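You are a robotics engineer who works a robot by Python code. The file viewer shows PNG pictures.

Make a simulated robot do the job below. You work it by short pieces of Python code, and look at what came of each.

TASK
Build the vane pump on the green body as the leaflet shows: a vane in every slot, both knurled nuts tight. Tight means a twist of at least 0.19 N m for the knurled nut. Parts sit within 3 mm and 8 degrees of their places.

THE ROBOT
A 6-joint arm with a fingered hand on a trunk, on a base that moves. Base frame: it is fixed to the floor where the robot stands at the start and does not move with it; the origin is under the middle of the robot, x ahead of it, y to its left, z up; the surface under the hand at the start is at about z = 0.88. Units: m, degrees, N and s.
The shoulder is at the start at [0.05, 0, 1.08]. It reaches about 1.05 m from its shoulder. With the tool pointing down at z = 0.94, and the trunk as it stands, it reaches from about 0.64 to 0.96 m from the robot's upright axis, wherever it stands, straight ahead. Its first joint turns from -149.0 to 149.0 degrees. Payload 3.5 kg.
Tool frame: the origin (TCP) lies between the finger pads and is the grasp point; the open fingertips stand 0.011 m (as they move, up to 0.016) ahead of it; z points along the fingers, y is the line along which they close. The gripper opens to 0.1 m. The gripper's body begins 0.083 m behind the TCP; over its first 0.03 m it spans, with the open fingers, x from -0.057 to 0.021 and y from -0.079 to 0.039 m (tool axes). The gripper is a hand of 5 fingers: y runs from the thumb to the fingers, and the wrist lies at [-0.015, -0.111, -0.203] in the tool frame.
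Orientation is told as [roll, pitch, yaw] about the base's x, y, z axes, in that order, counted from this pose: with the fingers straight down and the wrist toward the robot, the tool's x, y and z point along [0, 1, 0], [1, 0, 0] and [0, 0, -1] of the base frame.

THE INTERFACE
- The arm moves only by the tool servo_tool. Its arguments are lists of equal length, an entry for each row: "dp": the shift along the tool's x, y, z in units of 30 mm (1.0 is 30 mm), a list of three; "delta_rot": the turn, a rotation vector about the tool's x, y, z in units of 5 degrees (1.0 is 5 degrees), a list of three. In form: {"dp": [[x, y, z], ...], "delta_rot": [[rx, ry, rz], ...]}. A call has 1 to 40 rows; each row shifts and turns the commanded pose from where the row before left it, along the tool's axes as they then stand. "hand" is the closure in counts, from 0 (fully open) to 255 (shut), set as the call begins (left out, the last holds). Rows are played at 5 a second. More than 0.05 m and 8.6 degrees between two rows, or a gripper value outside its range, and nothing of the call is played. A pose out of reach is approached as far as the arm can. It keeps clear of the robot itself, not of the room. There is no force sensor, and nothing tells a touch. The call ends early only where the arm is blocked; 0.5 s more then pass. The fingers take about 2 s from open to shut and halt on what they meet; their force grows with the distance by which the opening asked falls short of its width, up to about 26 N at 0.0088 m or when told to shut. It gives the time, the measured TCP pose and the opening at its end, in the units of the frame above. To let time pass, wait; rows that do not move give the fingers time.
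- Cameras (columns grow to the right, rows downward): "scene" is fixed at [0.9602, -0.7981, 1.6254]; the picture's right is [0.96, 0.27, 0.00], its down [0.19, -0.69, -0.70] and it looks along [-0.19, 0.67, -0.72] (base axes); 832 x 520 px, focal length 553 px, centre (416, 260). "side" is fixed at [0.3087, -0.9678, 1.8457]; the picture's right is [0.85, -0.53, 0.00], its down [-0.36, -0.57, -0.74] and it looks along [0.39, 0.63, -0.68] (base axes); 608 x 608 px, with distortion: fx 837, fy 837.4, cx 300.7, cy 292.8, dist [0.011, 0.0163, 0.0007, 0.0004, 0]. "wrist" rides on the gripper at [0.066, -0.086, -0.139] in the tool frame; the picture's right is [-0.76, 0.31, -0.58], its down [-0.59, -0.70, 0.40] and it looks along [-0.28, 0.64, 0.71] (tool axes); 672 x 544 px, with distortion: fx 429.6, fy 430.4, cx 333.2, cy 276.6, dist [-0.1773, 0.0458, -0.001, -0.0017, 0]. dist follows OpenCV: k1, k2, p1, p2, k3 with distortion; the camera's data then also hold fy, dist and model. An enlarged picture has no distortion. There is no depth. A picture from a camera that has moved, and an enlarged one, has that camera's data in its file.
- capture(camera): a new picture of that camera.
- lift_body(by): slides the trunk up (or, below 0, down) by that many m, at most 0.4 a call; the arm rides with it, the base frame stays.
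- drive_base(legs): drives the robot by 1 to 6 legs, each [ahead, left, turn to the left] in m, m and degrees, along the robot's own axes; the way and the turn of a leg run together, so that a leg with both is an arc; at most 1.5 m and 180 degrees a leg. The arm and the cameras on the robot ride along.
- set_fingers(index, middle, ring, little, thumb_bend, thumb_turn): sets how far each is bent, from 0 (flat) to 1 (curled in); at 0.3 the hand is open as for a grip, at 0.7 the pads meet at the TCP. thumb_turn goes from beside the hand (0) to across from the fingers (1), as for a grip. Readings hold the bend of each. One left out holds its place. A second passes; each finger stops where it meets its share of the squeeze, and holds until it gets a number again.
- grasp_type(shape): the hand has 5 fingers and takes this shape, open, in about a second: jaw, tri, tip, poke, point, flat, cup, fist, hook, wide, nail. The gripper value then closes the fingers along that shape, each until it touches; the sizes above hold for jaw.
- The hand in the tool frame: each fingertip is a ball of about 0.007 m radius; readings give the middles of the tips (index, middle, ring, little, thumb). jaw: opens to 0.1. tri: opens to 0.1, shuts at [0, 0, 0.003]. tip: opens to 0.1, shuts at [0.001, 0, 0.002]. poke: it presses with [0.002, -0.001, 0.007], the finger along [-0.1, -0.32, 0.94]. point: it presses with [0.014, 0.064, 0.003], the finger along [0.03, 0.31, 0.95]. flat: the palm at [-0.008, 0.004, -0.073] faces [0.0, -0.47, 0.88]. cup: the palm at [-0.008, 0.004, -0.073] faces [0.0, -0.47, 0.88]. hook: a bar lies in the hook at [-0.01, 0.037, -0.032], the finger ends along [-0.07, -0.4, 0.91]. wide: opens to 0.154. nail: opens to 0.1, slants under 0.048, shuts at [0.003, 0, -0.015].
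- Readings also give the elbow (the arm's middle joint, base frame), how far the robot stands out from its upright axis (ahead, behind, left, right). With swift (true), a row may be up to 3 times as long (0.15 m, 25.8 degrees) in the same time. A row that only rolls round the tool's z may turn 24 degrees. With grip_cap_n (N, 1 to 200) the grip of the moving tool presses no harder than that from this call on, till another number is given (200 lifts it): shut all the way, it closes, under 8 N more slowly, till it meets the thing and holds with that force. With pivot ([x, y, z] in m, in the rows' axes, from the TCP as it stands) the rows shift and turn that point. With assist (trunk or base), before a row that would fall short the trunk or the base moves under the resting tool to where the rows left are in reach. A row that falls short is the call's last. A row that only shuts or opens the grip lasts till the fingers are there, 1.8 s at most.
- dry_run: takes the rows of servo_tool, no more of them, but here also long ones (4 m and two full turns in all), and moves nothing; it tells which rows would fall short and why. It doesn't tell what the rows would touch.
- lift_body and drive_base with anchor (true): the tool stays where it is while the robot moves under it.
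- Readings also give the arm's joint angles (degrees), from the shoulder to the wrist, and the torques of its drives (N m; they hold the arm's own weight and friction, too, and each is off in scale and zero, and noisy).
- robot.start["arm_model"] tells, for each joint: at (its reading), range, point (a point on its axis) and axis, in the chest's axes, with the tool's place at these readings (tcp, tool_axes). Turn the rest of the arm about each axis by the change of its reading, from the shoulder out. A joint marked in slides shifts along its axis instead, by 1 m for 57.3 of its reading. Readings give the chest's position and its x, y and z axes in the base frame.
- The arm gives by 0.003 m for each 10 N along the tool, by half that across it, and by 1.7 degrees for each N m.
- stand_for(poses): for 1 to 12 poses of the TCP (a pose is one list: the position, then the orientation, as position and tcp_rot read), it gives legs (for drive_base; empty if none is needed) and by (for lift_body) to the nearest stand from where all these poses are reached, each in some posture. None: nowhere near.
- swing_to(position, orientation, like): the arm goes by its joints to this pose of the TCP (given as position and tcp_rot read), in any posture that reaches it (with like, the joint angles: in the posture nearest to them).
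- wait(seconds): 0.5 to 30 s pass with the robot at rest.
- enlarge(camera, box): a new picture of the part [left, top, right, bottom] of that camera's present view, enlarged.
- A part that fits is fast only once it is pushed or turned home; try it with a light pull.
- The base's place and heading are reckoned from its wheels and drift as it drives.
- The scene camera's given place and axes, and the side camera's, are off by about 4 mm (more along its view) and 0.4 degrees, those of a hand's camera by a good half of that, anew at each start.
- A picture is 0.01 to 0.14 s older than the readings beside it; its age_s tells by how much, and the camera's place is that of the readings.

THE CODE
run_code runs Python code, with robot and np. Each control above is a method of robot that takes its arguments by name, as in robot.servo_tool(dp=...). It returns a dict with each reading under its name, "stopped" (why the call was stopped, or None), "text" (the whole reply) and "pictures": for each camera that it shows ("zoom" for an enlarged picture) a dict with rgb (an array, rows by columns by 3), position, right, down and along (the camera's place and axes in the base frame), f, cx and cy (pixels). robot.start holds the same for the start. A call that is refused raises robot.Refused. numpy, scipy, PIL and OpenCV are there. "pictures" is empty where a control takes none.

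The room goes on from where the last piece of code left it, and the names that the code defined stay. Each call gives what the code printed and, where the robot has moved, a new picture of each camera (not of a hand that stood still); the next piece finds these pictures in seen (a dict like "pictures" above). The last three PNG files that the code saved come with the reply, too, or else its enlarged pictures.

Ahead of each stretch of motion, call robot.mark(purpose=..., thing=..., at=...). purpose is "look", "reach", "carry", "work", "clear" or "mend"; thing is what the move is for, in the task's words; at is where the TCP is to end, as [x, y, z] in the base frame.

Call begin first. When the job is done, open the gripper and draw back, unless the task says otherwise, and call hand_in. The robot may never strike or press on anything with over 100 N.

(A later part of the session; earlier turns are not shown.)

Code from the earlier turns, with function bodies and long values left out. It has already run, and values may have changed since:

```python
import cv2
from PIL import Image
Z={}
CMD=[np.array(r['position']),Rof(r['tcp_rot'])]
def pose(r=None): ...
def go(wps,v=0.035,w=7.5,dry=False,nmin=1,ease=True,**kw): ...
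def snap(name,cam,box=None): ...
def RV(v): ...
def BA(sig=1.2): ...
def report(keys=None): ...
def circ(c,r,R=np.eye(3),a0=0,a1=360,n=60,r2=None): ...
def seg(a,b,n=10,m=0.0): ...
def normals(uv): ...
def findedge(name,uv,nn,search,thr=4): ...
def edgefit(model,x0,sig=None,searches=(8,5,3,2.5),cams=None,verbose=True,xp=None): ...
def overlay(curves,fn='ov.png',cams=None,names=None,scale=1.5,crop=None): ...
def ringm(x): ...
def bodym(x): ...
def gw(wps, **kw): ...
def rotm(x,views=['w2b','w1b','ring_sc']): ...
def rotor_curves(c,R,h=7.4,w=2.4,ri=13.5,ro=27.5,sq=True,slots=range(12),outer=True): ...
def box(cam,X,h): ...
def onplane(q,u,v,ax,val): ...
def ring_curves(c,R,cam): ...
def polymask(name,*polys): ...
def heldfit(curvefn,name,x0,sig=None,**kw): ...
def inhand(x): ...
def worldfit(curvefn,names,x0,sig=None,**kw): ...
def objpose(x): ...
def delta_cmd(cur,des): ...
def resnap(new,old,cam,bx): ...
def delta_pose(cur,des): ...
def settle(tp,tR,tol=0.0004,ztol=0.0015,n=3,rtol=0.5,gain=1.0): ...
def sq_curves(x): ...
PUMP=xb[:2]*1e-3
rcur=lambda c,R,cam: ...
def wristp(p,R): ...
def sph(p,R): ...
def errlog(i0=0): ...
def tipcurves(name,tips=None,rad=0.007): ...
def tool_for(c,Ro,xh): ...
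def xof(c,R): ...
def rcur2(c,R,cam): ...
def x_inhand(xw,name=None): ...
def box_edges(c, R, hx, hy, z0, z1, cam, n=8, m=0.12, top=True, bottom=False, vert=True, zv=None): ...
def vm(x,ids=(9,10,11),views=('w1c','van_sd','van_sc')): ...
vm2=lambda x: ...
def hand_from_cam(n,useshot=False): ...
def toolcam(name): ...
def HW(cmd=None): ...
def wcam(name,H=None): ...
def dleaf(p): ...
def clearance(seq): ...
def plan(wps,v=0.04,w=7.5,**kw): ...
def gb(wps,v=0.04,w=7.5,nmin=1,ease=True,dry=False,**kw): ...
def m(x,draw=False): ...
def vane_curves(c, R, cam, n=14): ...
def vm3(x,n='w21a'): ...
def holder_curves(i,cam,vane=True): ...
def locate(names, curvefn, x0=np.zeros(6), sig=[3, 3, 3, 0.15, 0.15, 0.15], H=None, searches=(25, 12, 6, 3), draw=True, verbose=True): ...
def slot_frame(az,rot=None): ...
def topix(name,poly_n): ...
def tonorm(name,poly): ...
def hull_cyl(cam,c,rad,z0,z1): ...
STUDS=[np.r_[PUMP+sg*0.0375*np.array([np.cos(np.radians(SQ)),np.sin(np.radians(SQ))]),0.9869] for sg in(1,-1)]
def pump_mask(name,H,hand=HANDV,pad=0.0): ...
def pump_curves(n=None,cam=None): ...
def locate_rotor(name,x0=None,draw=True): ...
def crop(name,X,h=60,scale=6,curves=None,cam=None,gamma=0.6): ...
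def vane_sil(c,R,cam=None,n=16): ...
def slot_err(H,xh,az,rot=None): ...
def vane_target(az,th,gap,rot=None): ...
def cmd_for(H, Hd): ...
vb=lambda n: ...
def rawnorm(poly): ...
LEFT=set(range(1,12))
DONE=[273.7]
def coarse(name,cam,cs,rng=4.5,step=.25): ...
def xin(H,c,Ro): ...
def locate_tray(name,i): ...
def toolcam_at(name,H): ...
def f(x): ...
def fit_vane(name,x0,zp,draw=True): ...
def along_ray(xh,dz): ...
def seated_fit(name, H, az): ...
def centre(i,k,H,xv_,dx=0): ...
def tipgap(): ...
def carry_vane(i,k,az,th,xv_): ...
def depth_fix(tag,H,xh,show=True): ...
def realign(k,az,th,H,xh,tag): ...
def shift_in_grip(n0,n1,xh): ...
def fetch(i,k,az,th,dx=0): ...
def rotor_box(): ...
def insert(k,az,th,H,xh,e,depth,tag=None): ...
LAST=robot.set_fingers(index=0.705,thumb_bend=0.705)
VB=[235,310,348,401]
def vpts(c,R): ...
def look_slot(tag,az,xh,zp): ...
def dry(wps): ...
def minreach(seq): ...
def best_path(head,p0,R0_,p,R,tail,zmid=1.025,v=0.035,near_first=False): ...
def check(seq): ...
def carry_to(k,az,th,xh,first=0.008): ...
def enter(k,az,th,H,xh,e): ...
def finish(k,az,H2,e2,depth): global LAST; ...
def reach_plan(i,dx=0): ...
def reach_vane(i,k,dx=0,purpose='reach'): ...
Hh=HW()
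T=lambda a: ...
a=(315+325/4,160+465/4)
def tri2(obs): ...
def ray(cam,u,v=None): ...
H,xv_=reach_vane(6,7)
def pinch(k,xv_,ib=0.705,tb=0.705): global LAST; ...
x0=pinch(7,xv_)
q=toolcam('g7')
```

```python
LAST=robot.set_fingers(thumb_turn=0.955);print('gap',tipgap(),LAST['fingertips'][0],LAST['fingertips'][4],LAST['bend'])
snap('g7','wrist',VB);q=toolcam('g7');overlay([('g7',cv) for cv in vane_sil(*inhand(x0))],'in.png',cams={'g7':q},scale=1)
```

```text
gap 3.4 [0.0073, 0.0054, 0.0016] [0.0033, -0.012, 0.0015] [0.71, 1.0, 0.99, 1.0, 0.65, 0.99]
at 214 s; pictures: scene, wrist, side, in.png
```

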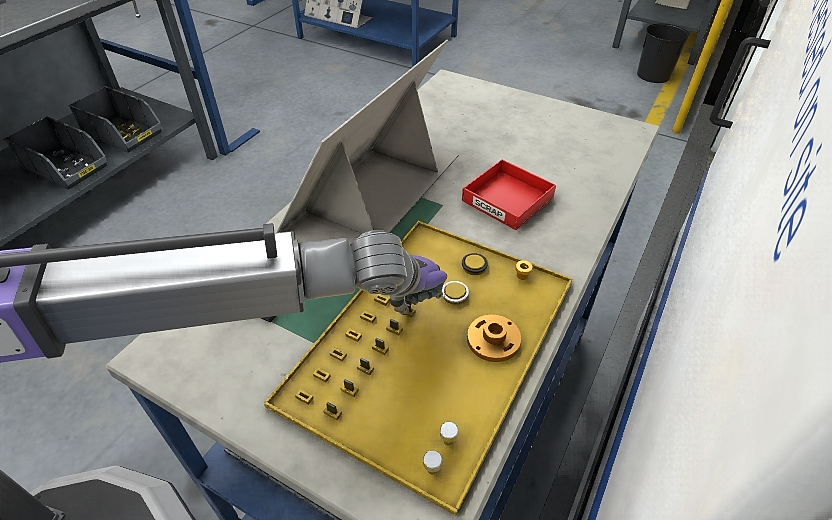

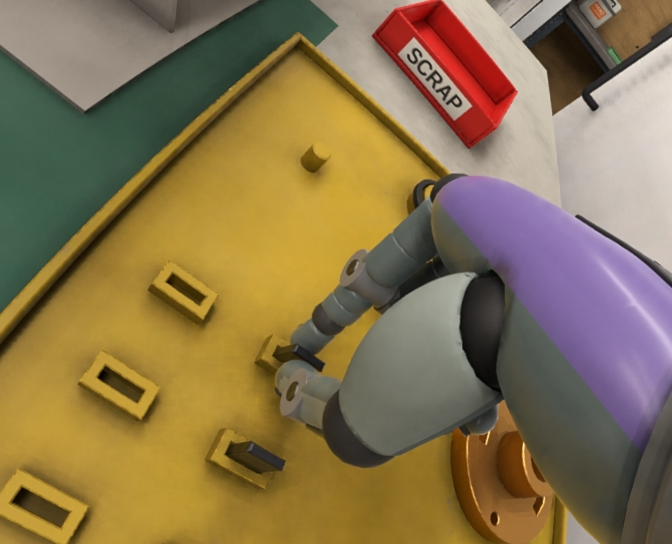

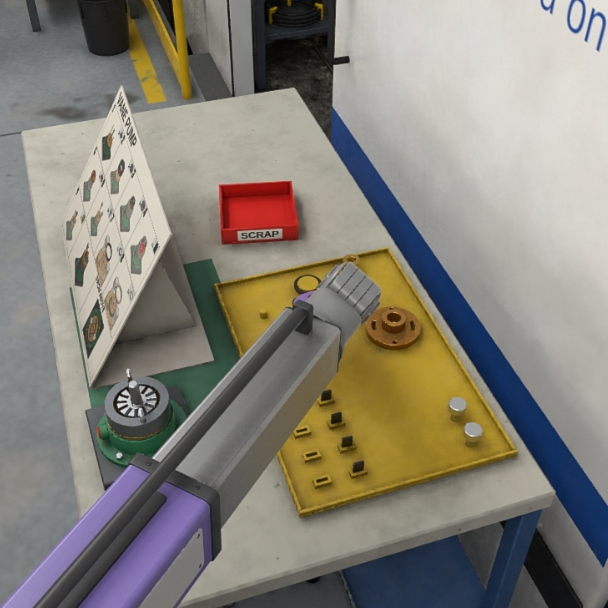

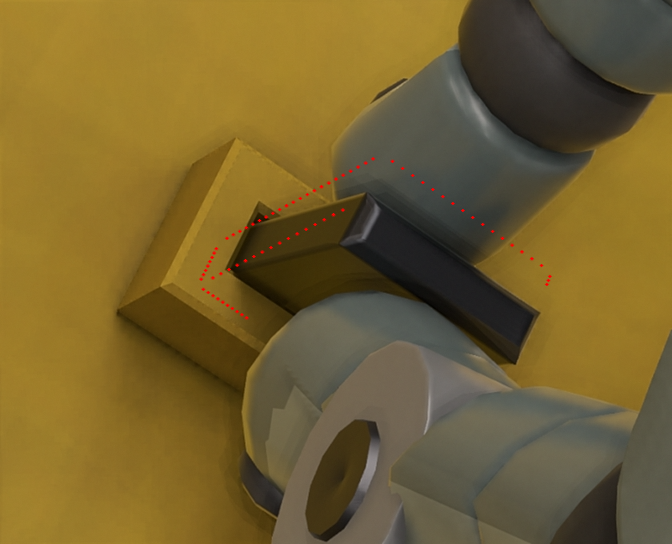

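```python
LAST=robot.set_fingers(index=0.702,thumb_bend=0.708,thumb_turn=0.957);print('gap',tipgap(),LAST['fingertips'][0],LAST['fingertips'][4],LAST['bend'])
snap('g7','wrist',VB);q=toolcam('g7');overlay([('g7',cv) for cv in vane_sil(*inhand(x0))],'in.png',cams={'g7':q},scale=1)
```

```text
gap 3.5 [0.0068, 0.0078, 0.0017] [0.0044, -0.0097, 0.0034] [0.7, 1.0, 0.99, 1.0, 0.69, 0.99]
at 215 s; pictures: scene, wrist, side, in.png
```

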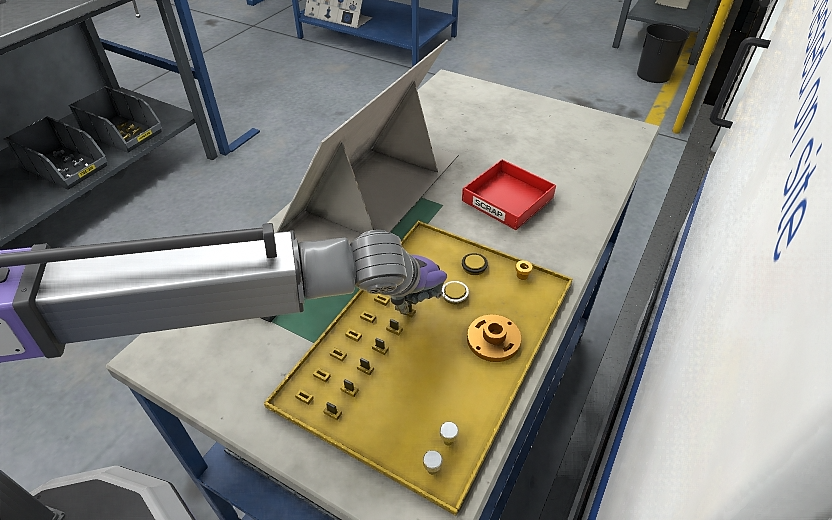

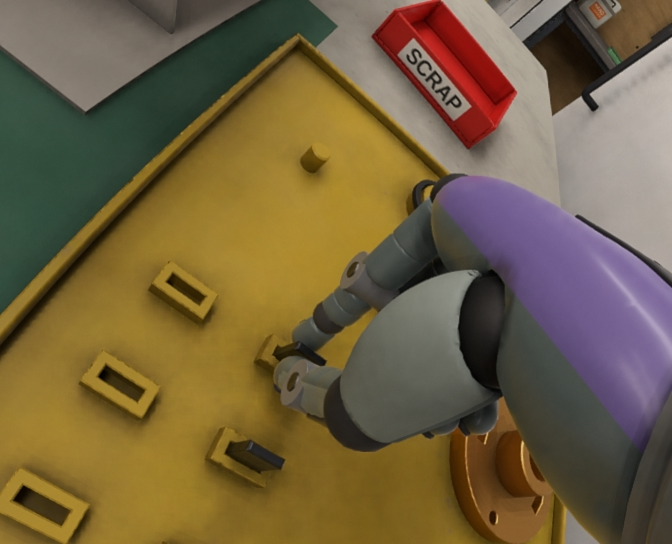

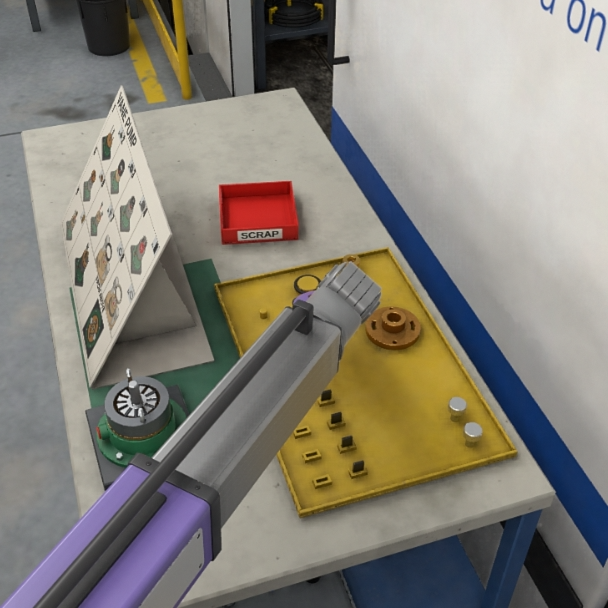

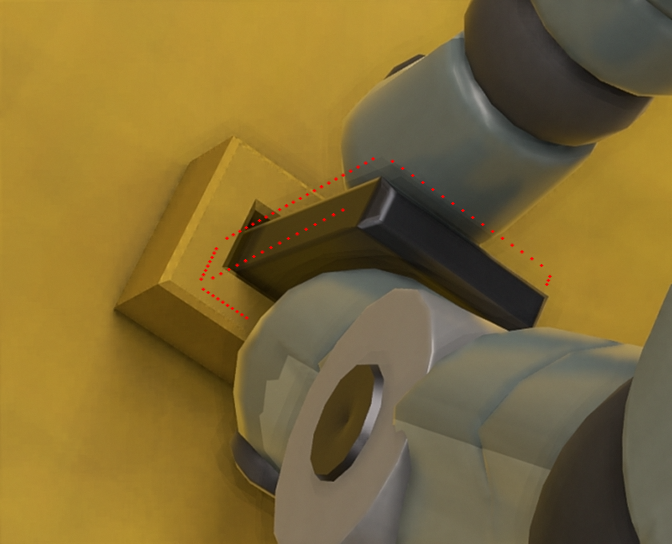

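```python
LAST=robot.set_fingers(index=0.711,thumb_bend=0.718,thumb_turn=0.957);print('gap',tipgap(),LAST['fingertips'][0],LAST['fingertips'][4],LAST['bend'])
snap('g7','wrist',VB);q=toolcam('g7');overlay([('g7',cv) for cv in vane_sil(*inhand(x0))],'in.png',cams={'g7':q},scale=1)
```

```text
gap 0.5 [0.0068, 0.0078, 0.0017] [0.0065, -0.0067, 0.0029] [0.7, 1.0, 0.99, 1.0, 0.7, 0.99]
at 216 s; pictures: scene, wrist, side, in.png
```

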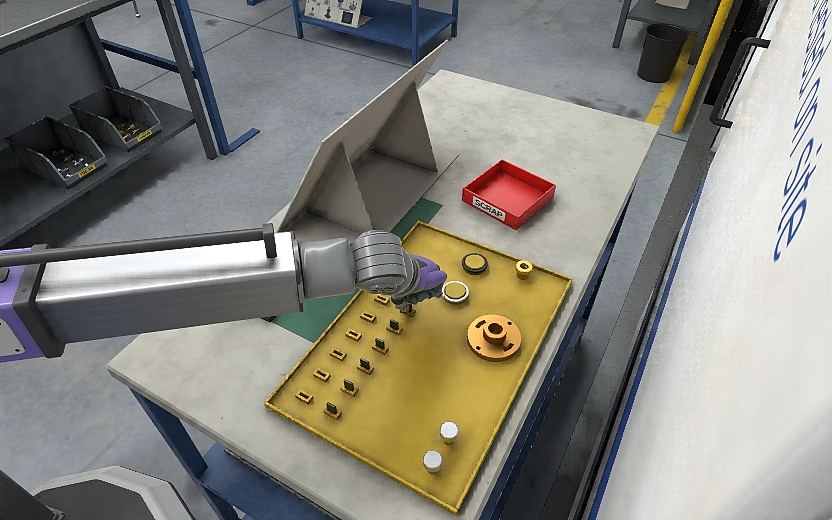

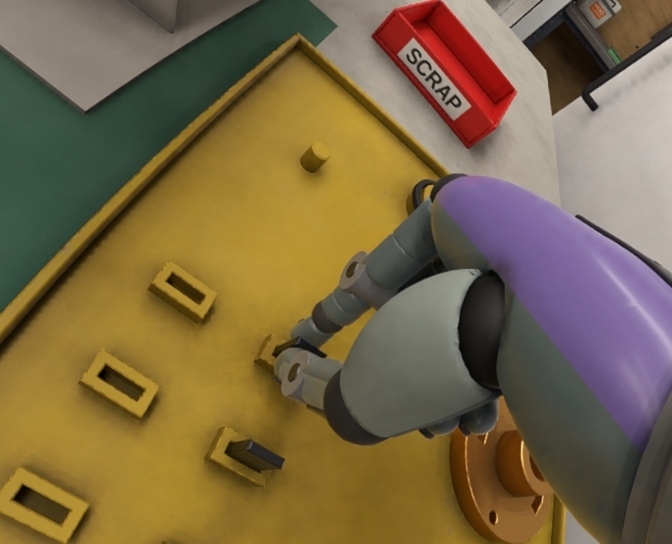

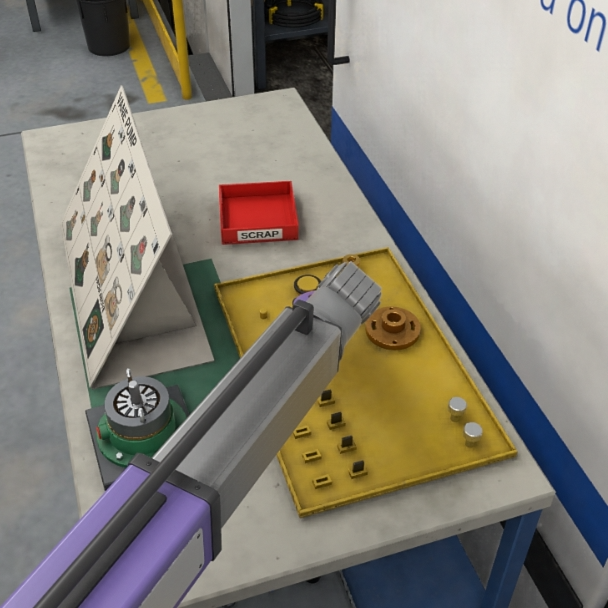

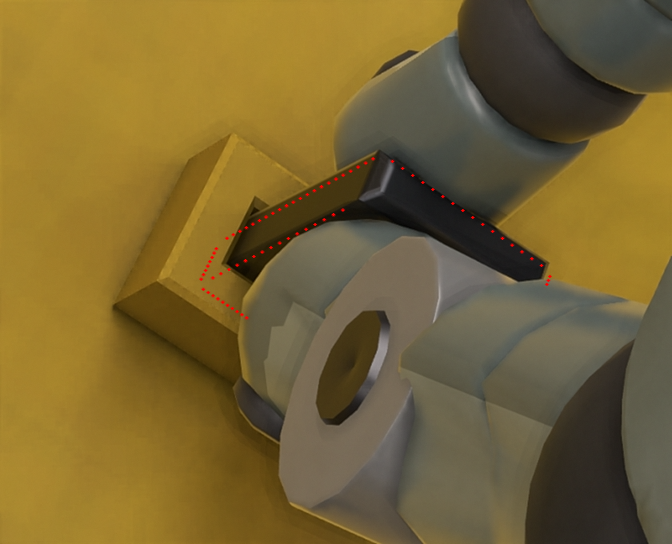

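```python
LEFT.discard(6);AZ,TH=33.7,-56.3
H,xh,e=carry_to(7,AZ,TH,np.array([4.1,0.5,-2.9,-1.5,0,-1.]));print(xh)
```

```text
t 222.2 pos [ 0.5234 -0.1979  0.9869] rot [-0.2, 1.7, -55.0] err mm [-0.9 -0.1 -0.6] deg [-0.1   0.17  0.32] w 0.0 stop None
[0.0062, 0.0066, 0.0023] [0.0065, -0.0067, 0.0029]
fit [-0.74 -0.02  0.25  0.02 -0.02  0.11] n 77 of 264 medabs 0.26 sd [0.07 0.18 0.32 0.14 0.14 0.13]
fit [ 4.72 -0.95 -2.9  -3.33  2.75  2.67] n 60 of 75 medabs 0.58 sd [0.08 0.1  0.14 0.13 0.17 0.29]
  y at the pinch -0.63
vane bottom vs slot: radial 1.78 across 1.05 gap 3.72 | yaw 3.78 lean radial -2.80 across 1.77
sc7 crop origin 433 169 scale 6
sd7 crop origin 296 163 scale 6
  depth: scene -0.2 (1469/409) side 0.6 (1065/470) both 0.6
(np.float64(0.5999999999999996), np.float64(1.9589617659551084))
[ 4.7239 -0.9457 -2.8959 -3.3265  2.7463  2.6655]
at 222 s; pictures: scene, wrist, side, c.png
```

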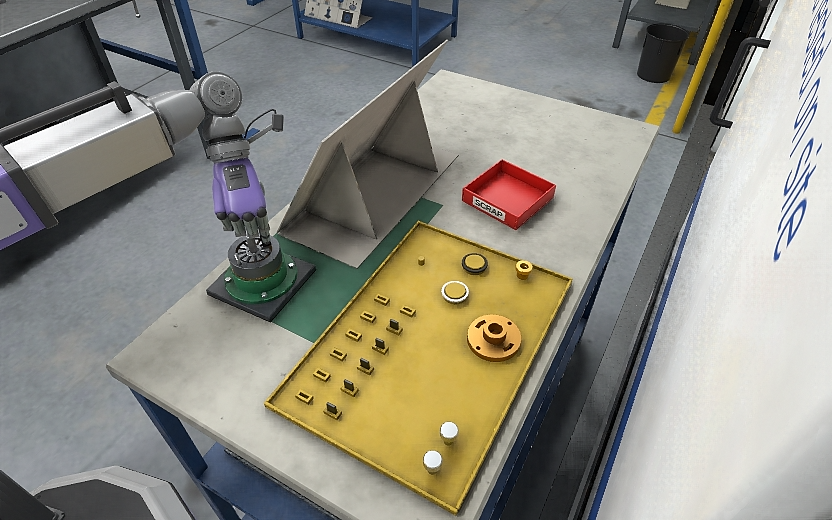

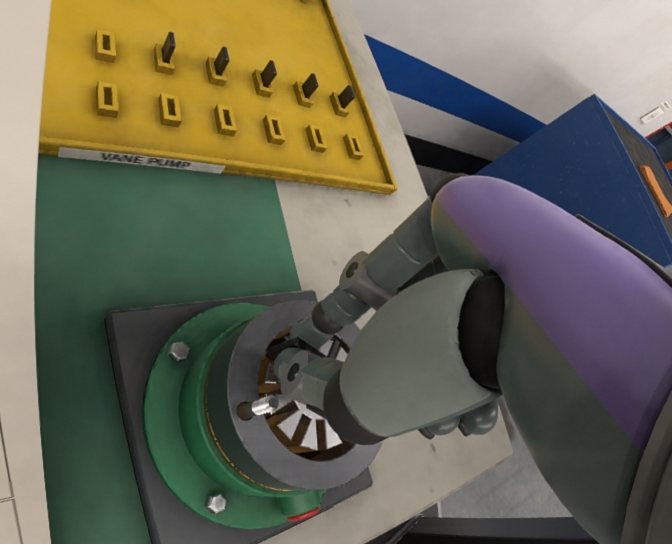

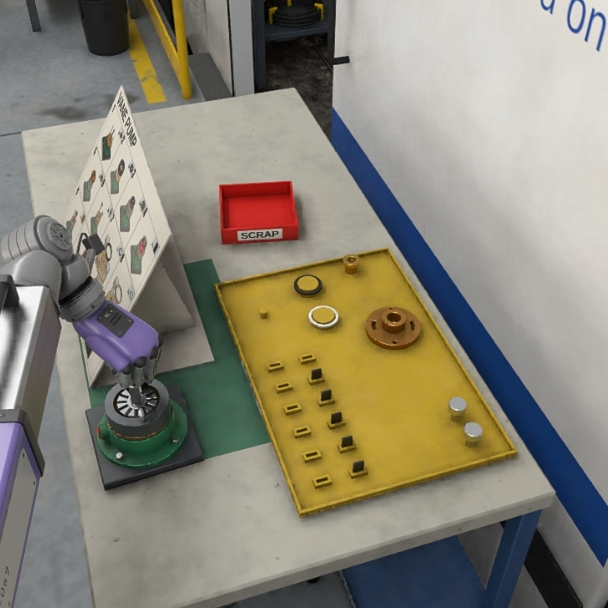

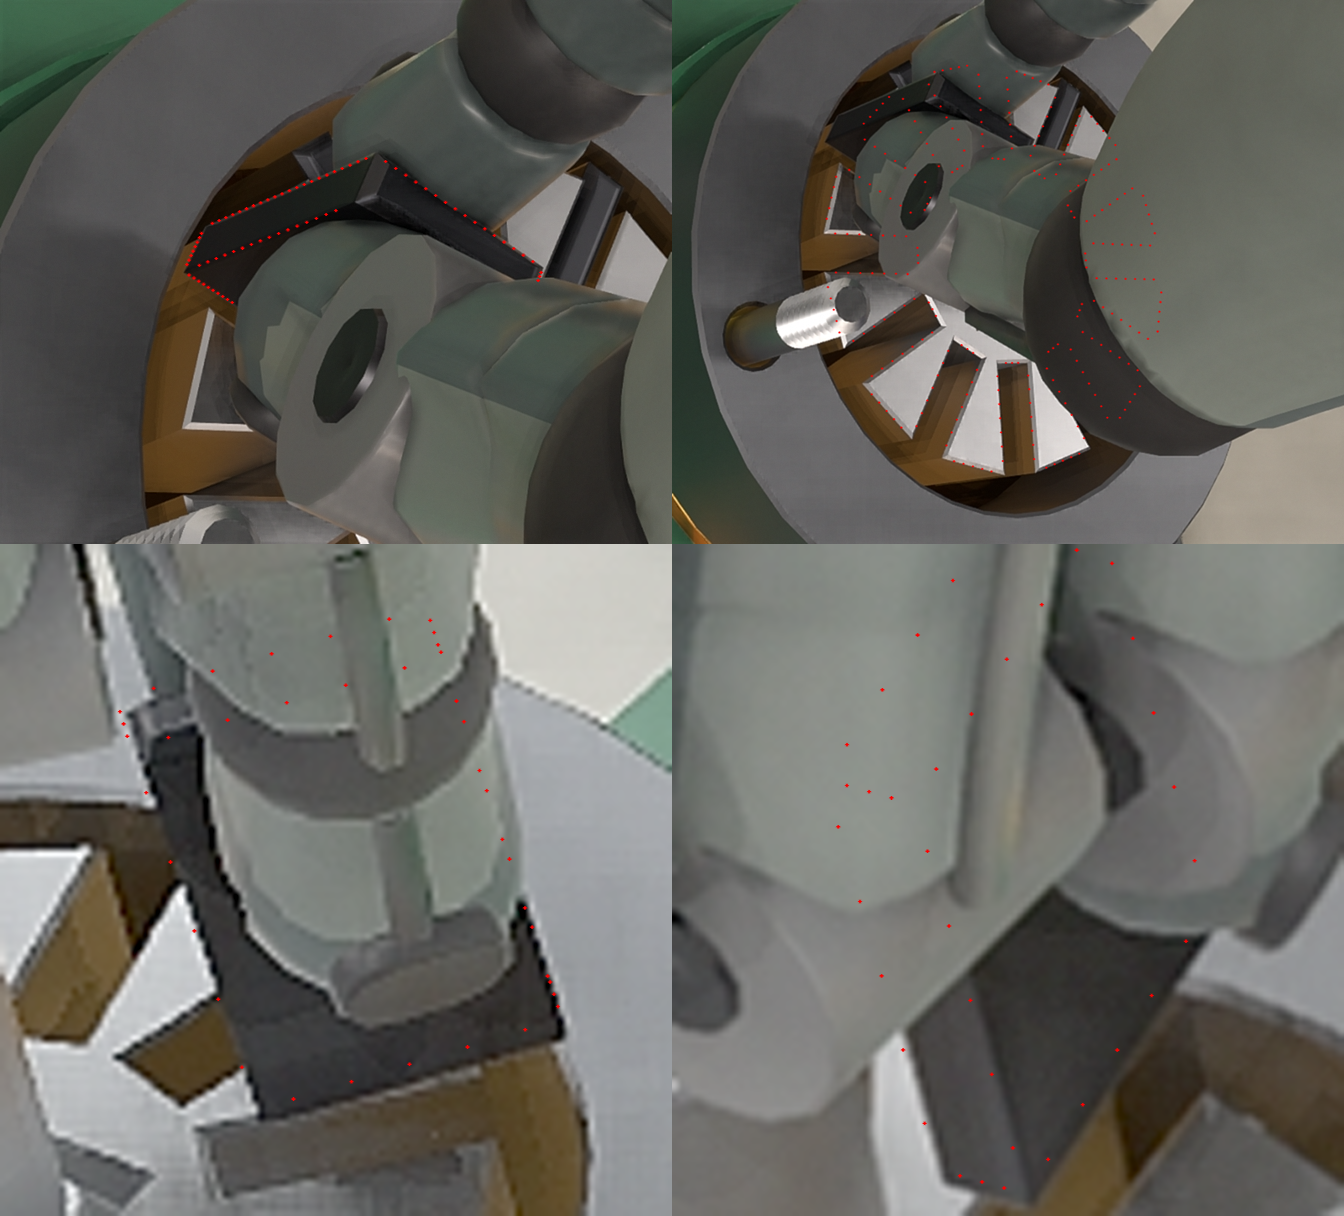

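```python
xh=along_ray(xh,0.5);cw,Rw,e=slot_err(H,xh,AZ);print(xh)
H2,e2=enter(7,AZ,TH,H,xh,e);print(shift_in_grip('a7','ia7',xh))
```

```text
vane bottom vs slot: radial 1.60 across 0.79 gap 3.22 | yaw 3.78 lean radial -2.80 across 1.77
[ 4.5369 -0.6733 -2.3959 -3.3265  2.7463  2.6655]
t 224.1 pos [ 0.5236 -0.2004  0.9815] rot [-3.0, 3.7, -59.4] err mm [-0.9 -1.4  1.1] deg [ 0.07  0.29 -0.21] w 0.0 stop None
fit [-0.6  -0.63  1.5   0.02  0.02 -0.19] n 63 of 264 medabs 0.16 sd [0.07 0.16 0.29 0.14 0.14 0.12]
hand vs wanted [ 0.06 -0.51  1.13] torque 16.73
vane bottom vs slot: radial -0.25 across -0.48 gap -2.87 | yaw -0.30 lean radial 0.03 across -0.01
  shift in grip (mm in picture) [0.   0.07] match 0.98
(np.float64(0.06666666666666667), 0.9807950258255005)
at 224 s; pictures: scene, wrist, side, in.png
```

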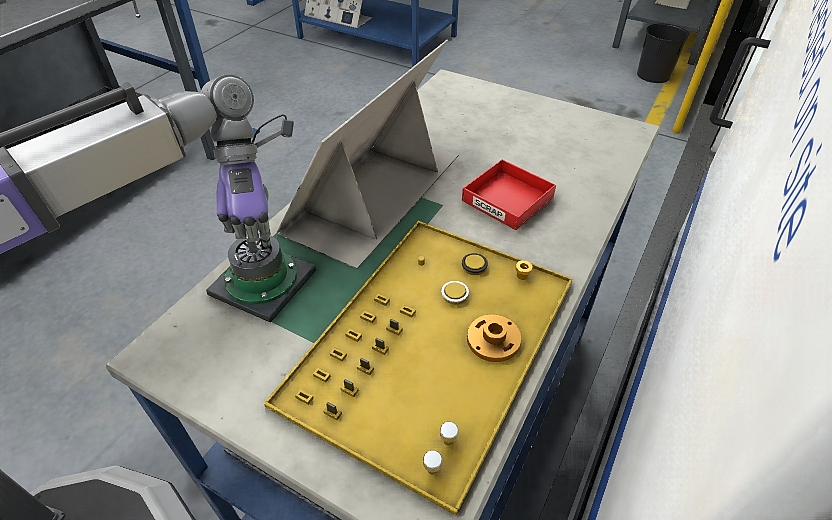

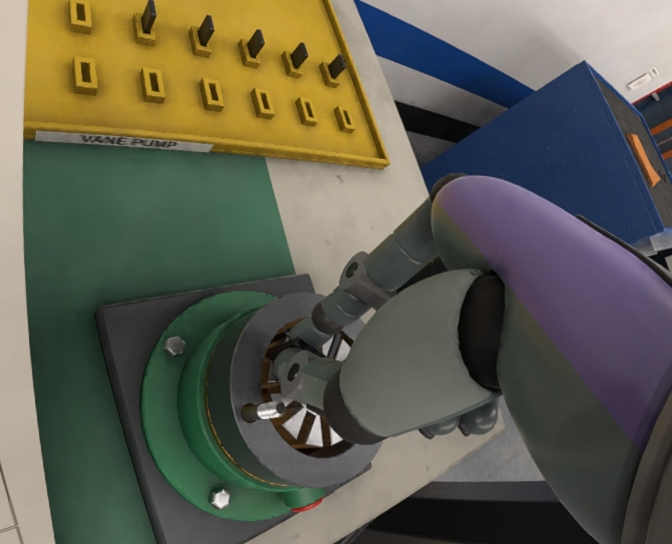

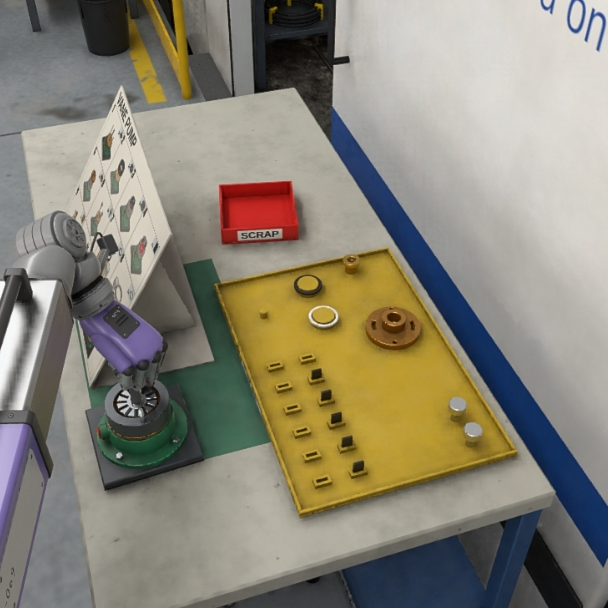

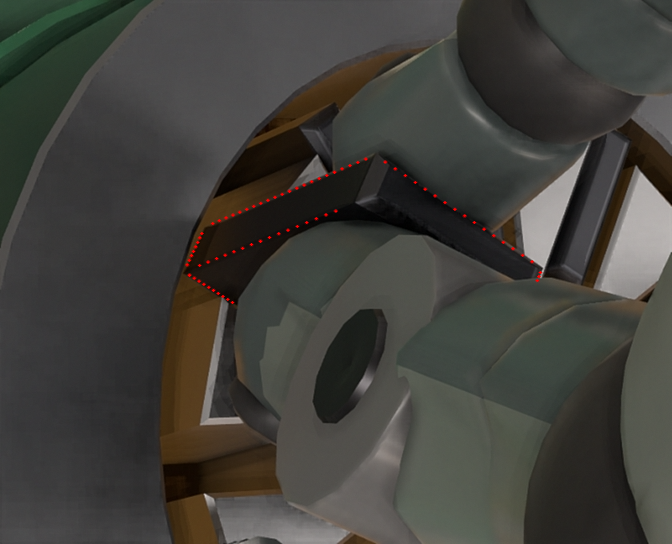

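```python
def finish(k,az,H2,e2,depth,ib=0.648,tb=0.66,tt=0.96):
    global LAST
    d=max(depth*1e-3+e2[2]*1e-3,0);a=slot_frame(az)[1];lat=-(RV([0,0,a])@np.r_[e2[:2]-np.clip(e2[:2],[-.6,-.4],[.6,.4]),0])*1e-3
    if d>0.0007 or np.linalg.norm(lat)>0.0005: r=go([(CMD[0]-[0,0,d]+lat,CMD[1])],v=0.002)
    robot.mark(purpose='clear',thing='vane %d'%k,at=(pose()[0]+[0,0,0.04]).tolist())
    LAST=robot.set_fingers(index=ib,thumb_bend=tb,thumb_turn=tt);print('gap',tipgap(),LAST['fingertips'][0],LAST['fingertips'][4],LAST['bend'])
    n='r%d'%k;snap(n,'wrist',VB);snap(n+'b','wrist',rotor_box());DONE.append(az)
    Image.fromarray(np.hstack([Z['ia%d'%k]['rgb'],Z[n]['rgb']])).save('rel.png')
    import os
    if os.path.exists('in.png'): os.remove('in.png')
    xl,H3=locate_rotor(n+'b',draw=False)
    b=seated_fit(n,H3,az);print('brightness up the slot',b);return b
b=finish(7,AZ,H2,e2,6.0,0.648,0.675,0.96);print(shift_in_grip('a7','r7',xh))
```

```text
t 225.0 pos [ 0.523  -0.1992  0.978 ] rot [-3.0, 3.8, -59.4] err mm [-1.4 -0.3  0.7] deg [ 0.15  0.34 -0.21] w 0.0 stop None
gap 7.1 [0.0065, 0.0114, 0.0028] [0.0039, -0.0097, 0.0043] [0.67, 1.0, 0.99, 1.0, 0.71, 1.0]
fit [-0.35 -0.03  0.44  0.01 -0.03 -0.18] n 42 of 264 medabs 0.16 sd [0.08 0.18 0.35 0.14 0.14 0.15]
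brightness up the slot [ 61  61  60  58  66  73  87  97 102 104 106 107 104 102  92  82  78  76  81  91  90]
  shift in grip (mm in picture) [ 2.27 -2.47] match 0.55
(np.float64(3.34995854037363), 0.551767110824585)
at 226 s; pictures: scene, wrist, side, rel.png
```

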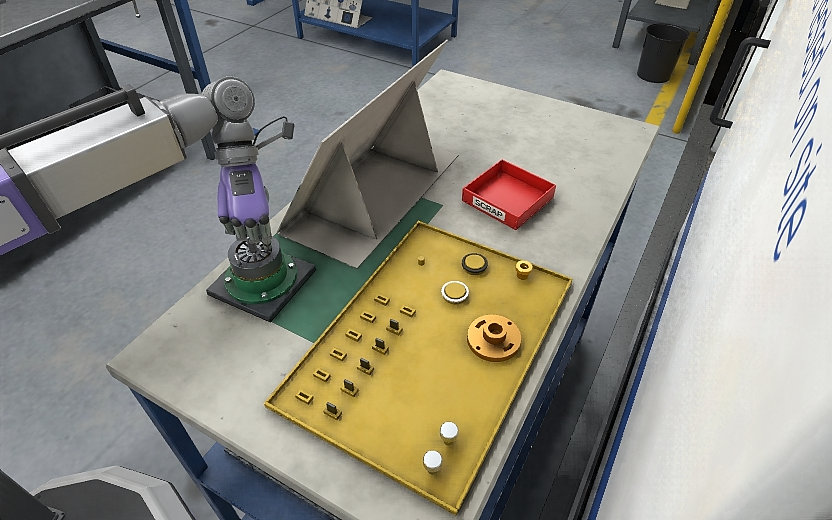

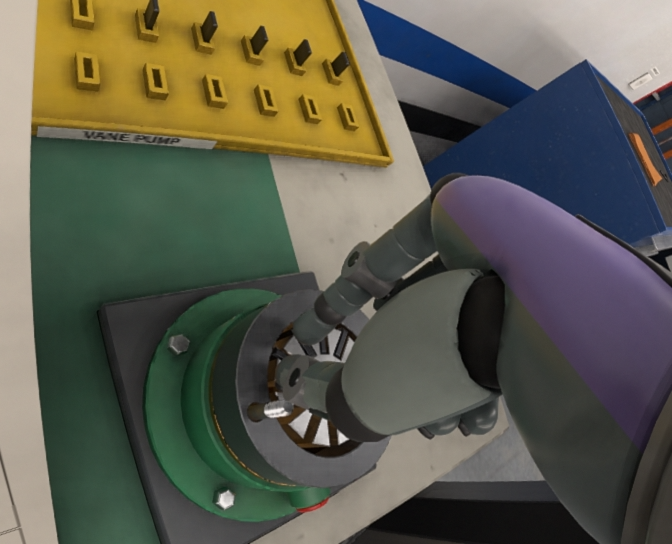

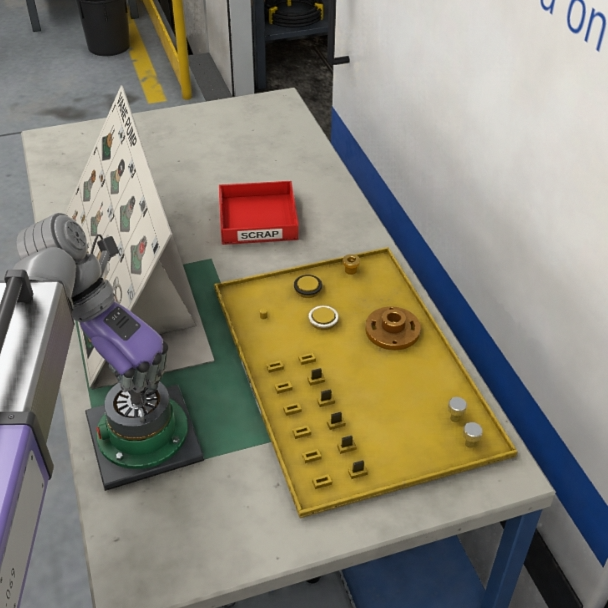

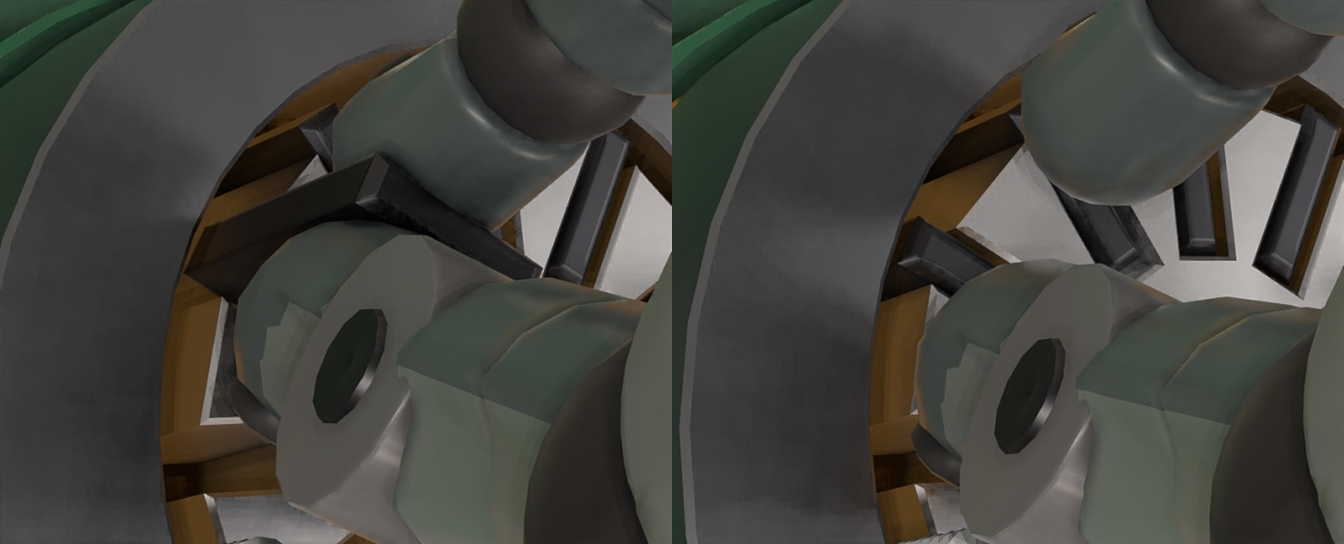

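```python
xl,H3=locate_rotor('r7b',draw=False)
for s_ in STUDS: print('stud top in tool',np.round(H3[1].T@(np.r_[s_[:2],0.987]-H3[0])*1e3,1))
print('shaft top',np.round(H3[1].T@(np.r_[PUMP,0.998]-H3[0])*1e3,1))
r=robot.capture(camera='wrist');print({k:v for k,v in r.items() if k in('fingertips','bend','time_s')})
snap('kn_sc','scene',box('scene',np.r_[PUMP,0.985],70));snap('kn_sd','side',box('side',np.r_[PUMP,0.985],51))
Image.fromarray(np.hstack([np.pad(Z['kn_sc']['rgb'],((0,88),(0,0),(0,0))),Z['kn_sd']['rgb']])).save('c.png')
```

```text
fit [-0.35 -0.03  0.44  0.01 -0.03 -0.18] n 42 of 264 medabs 0.16 sd [0.08 0.18 0.35 0.14 0.14 0.15]
stud top in tool [  6.9 -28.2  -7.3]
stud top in tool [-43.2  27.6  -8.2]
shaft top [-18.6  -1.  -18.7]
{}
at 226 s; pictures: c.png
```

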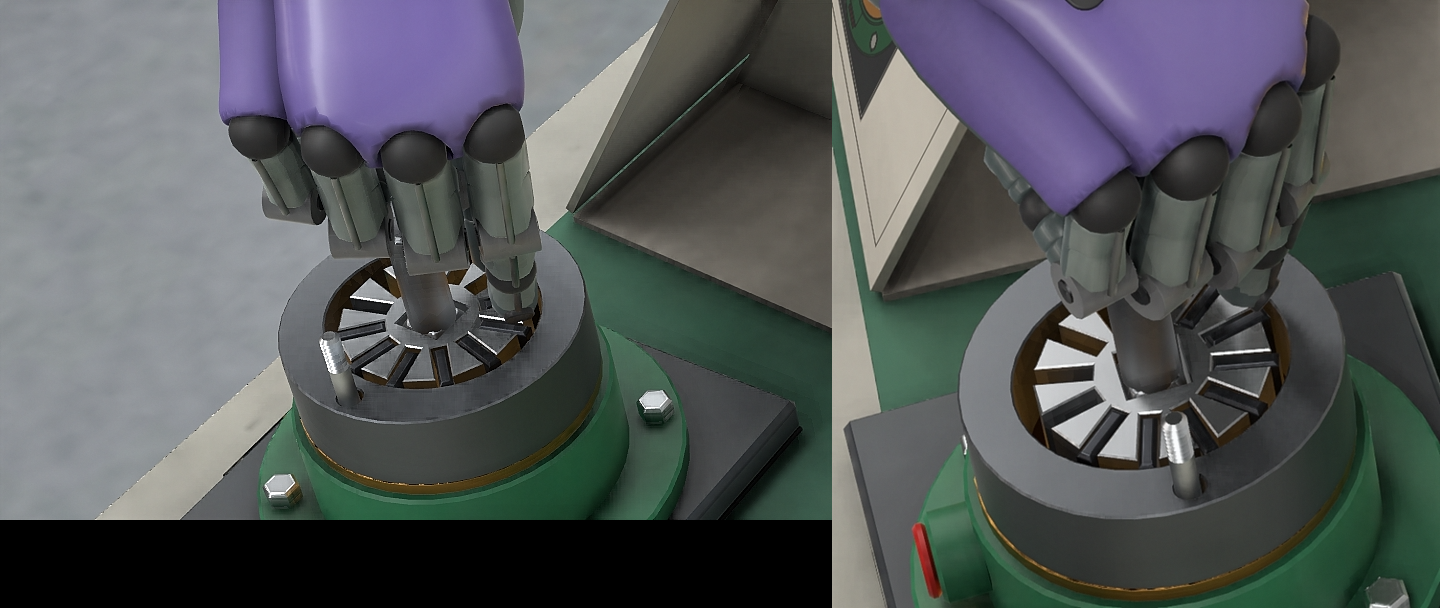

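```python
LAST=robot.set_fingers(index=0.638,thumb_bend=0.655,thumb_turn=0.96);print('gap',tipgap(),LAST['fingertips'][0],LAST['fingertips'][4],LAST['bend'])
assert tipgap()>12
TRAYERR=np.array([-0.0011,0.0019,0.0005]);XPICK=np.array([5.6,0,-2.6,-1.5,0,0])
H,xv_=reach_vane(7,8);print(LAST['fingertips'][0],LAST['fingertips'][4],LAST['bend'])
```

```text
gap 12.5 [0.0064, 0.0129, 0.0025] [0.0051, -0.0136, 0.0034] [0.67, 1.0, 0.99, 1.0, 0.65, 0.99]
t 233.7 pos [ 0.7767 -0.2595  0.9079] rot [0.2, 1.7, 76.2] err mm [-3.1 -3.2  0.6] deg [-0.3   0.13  0.17] w 0.0233 stop None
gap 22.7
fit [-2.11  1.4   0.29 -0.06  0.15  0.09] n 277 of 324 medabs 0.43 sd [0.05 0.04 0.12 0.08 0.11 0.05]
vane in tool [ 4.74  0.73 -2.82 -1.59 -0.14 -0.09]
[0.0059, 0.0149, 0.004] [-0.0012, -0.0218, 0.0065] [0.63, 1.0, 0.99, 1.0, 0.67, 1.0]
at 234 s; pictures: scene, wrist, side, ov.png
```

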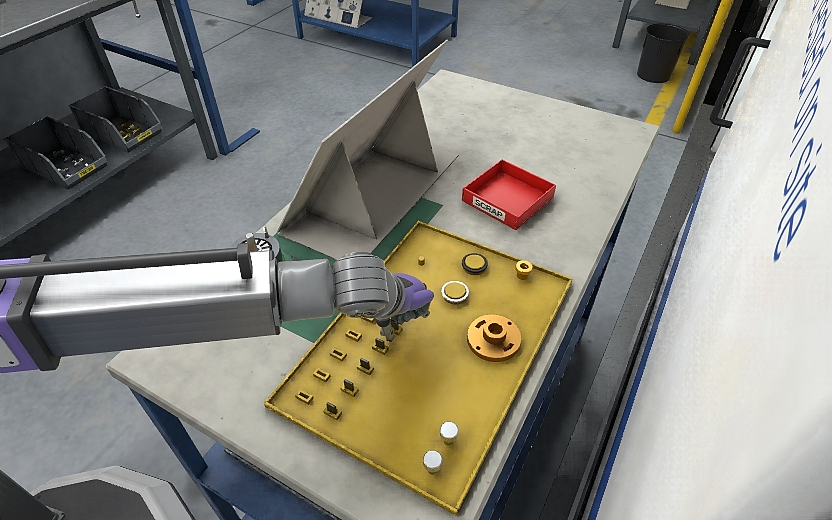

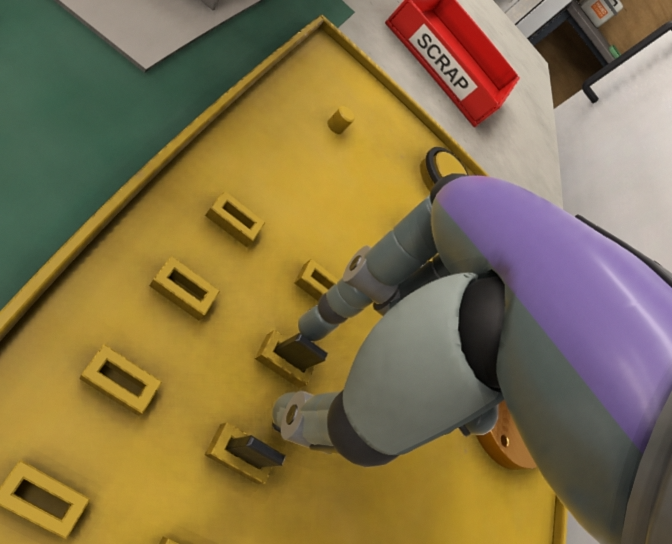

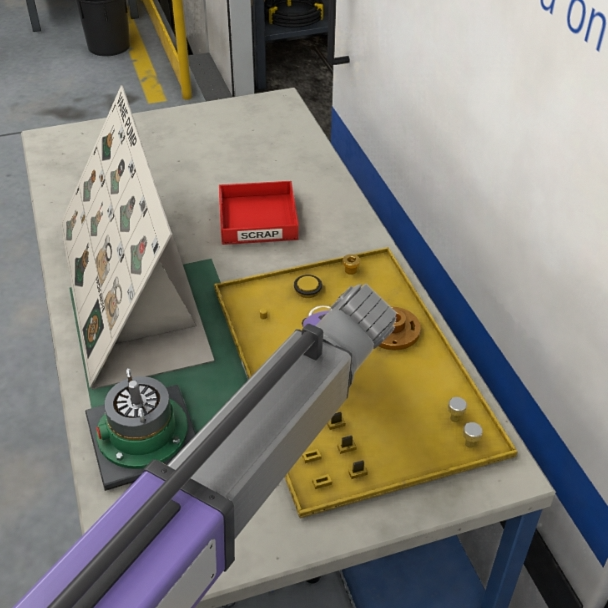

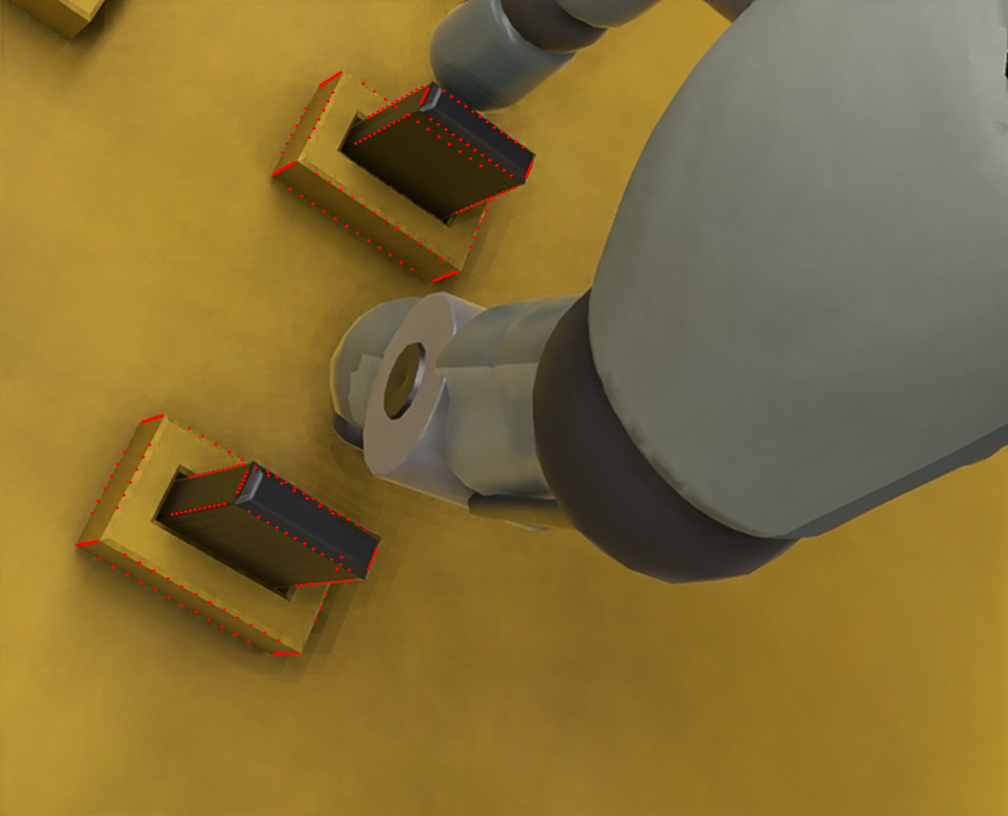

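```python
def pinch(k,xv_,ib=0.708,tb=0.712,tt=0.957):
    global LAST
    LAST=robot.set_fingers(index=ib,thumb_bend=tb,thumb_turn=tt);print('gap',tipgap(),LAST['fingertips'][0],LAST['fingertips'][4],LAST['bend'])
    n='g%d'%k;snap(n,'wrist',VB);x0=np.array(xv_,float);x0[1]=(LAST['fingertips'][0][1]+LAST['fingertips'][4][1])*500
    overlay([(n,cv) for cv in vane_sil(*inhand(x0))],'in.png',cams={n:toolcam(n)},scale=1)
    return x0
x0=pinch(8,xv_)
```

```text
gap 0.3 [0.007, 0.0071, 0.0018] [0.0056, -0.0072, 0.0019] [0.7, 1.0, 0.99, 1.0, 0.71, 0.99]
at 235 s; pictures: scene, wrist, side, in.png
```

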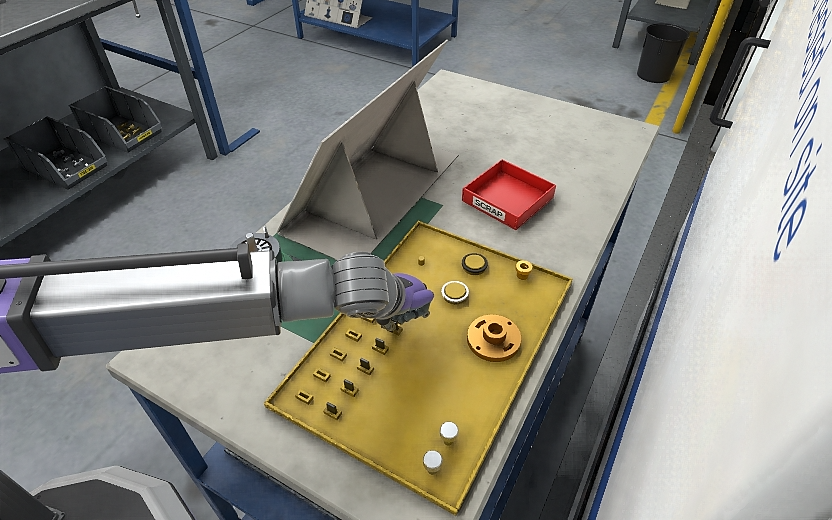

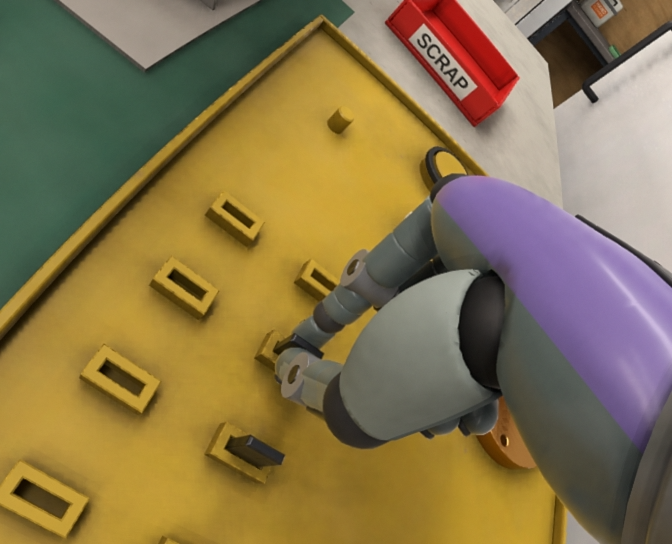

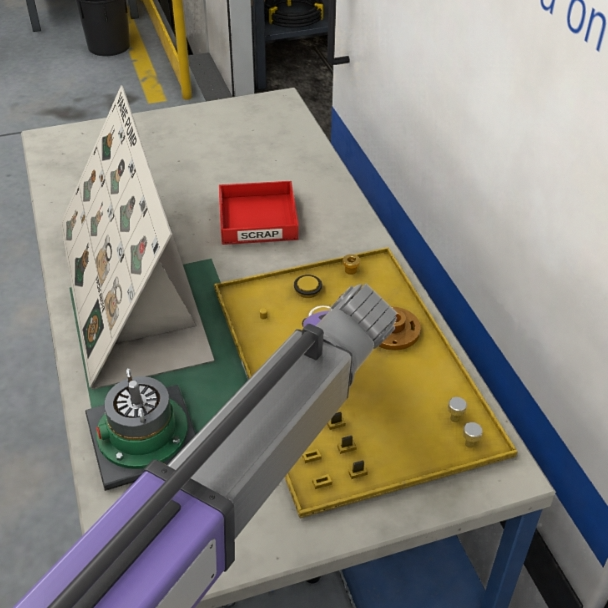

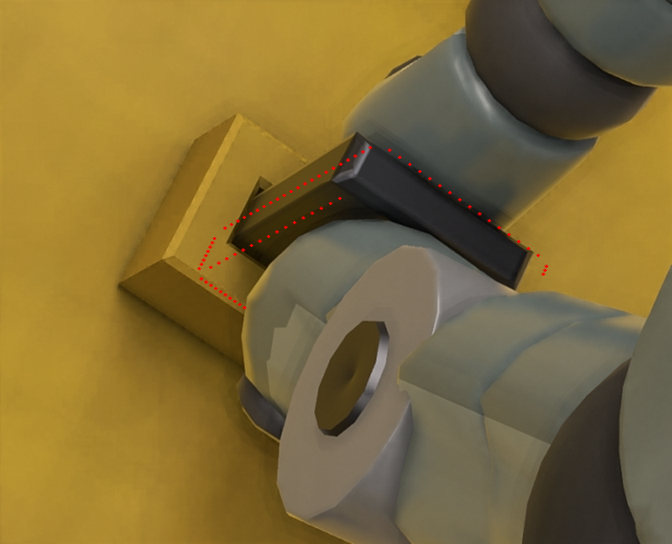

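```python
LEFT.discard(7);AZ,TH=63.7,-26.3
H,xh,e=carry_to(8,AZ,TH,np.array([6.4,0.0,-2.8,0,-3.0,3.]));print(xh)
```

```text
t 240.1 pos [ 0.5139 -0.1953  0.9878] rot [2.9, 0.4, -29.3] err mm [-2.3 -1.3  0.6] deg [-0.04  0.29  0.02] w 0.0 stop None
[0.0058, 0.0077, 0.0018] [0.0076, -0.0063, 0.0016]
fit [-0.66 -0.5   1.01  0.02 -0.01 -0.02] n 96 of 264 medabs 0.24 sd [0.08 0.13 0.26 0.14 0.14 0.11]
fit [ 6.78  0.64 -2.82  0.56 -2.98 -4.33] n 67 of 75 medabs 0.12 sd [0.06 0.1  0.14 0.13 0.12 0.28]
  y at the pinch 0.59
vane bottom vs slot: radial 0.12 across -0.36 gap 4.45 | yaw -7.34 lean radial -0.07 across -0.56
sc8 crop origin 417 150 scale 6
sd8 crop origin 255 158 scale 6
  depth: scene -0.0 (1697/807) side 1.0 (261/18) both -0.0
(np.float64(-4.440892098500626e-16), np.float64(1.8923465909742097))
[ 6.7823  0.6381 -2.8169  0.5578 -2.9793 -4.3314]
at 240 s; pictures: scene, wrist, side, c.png
```

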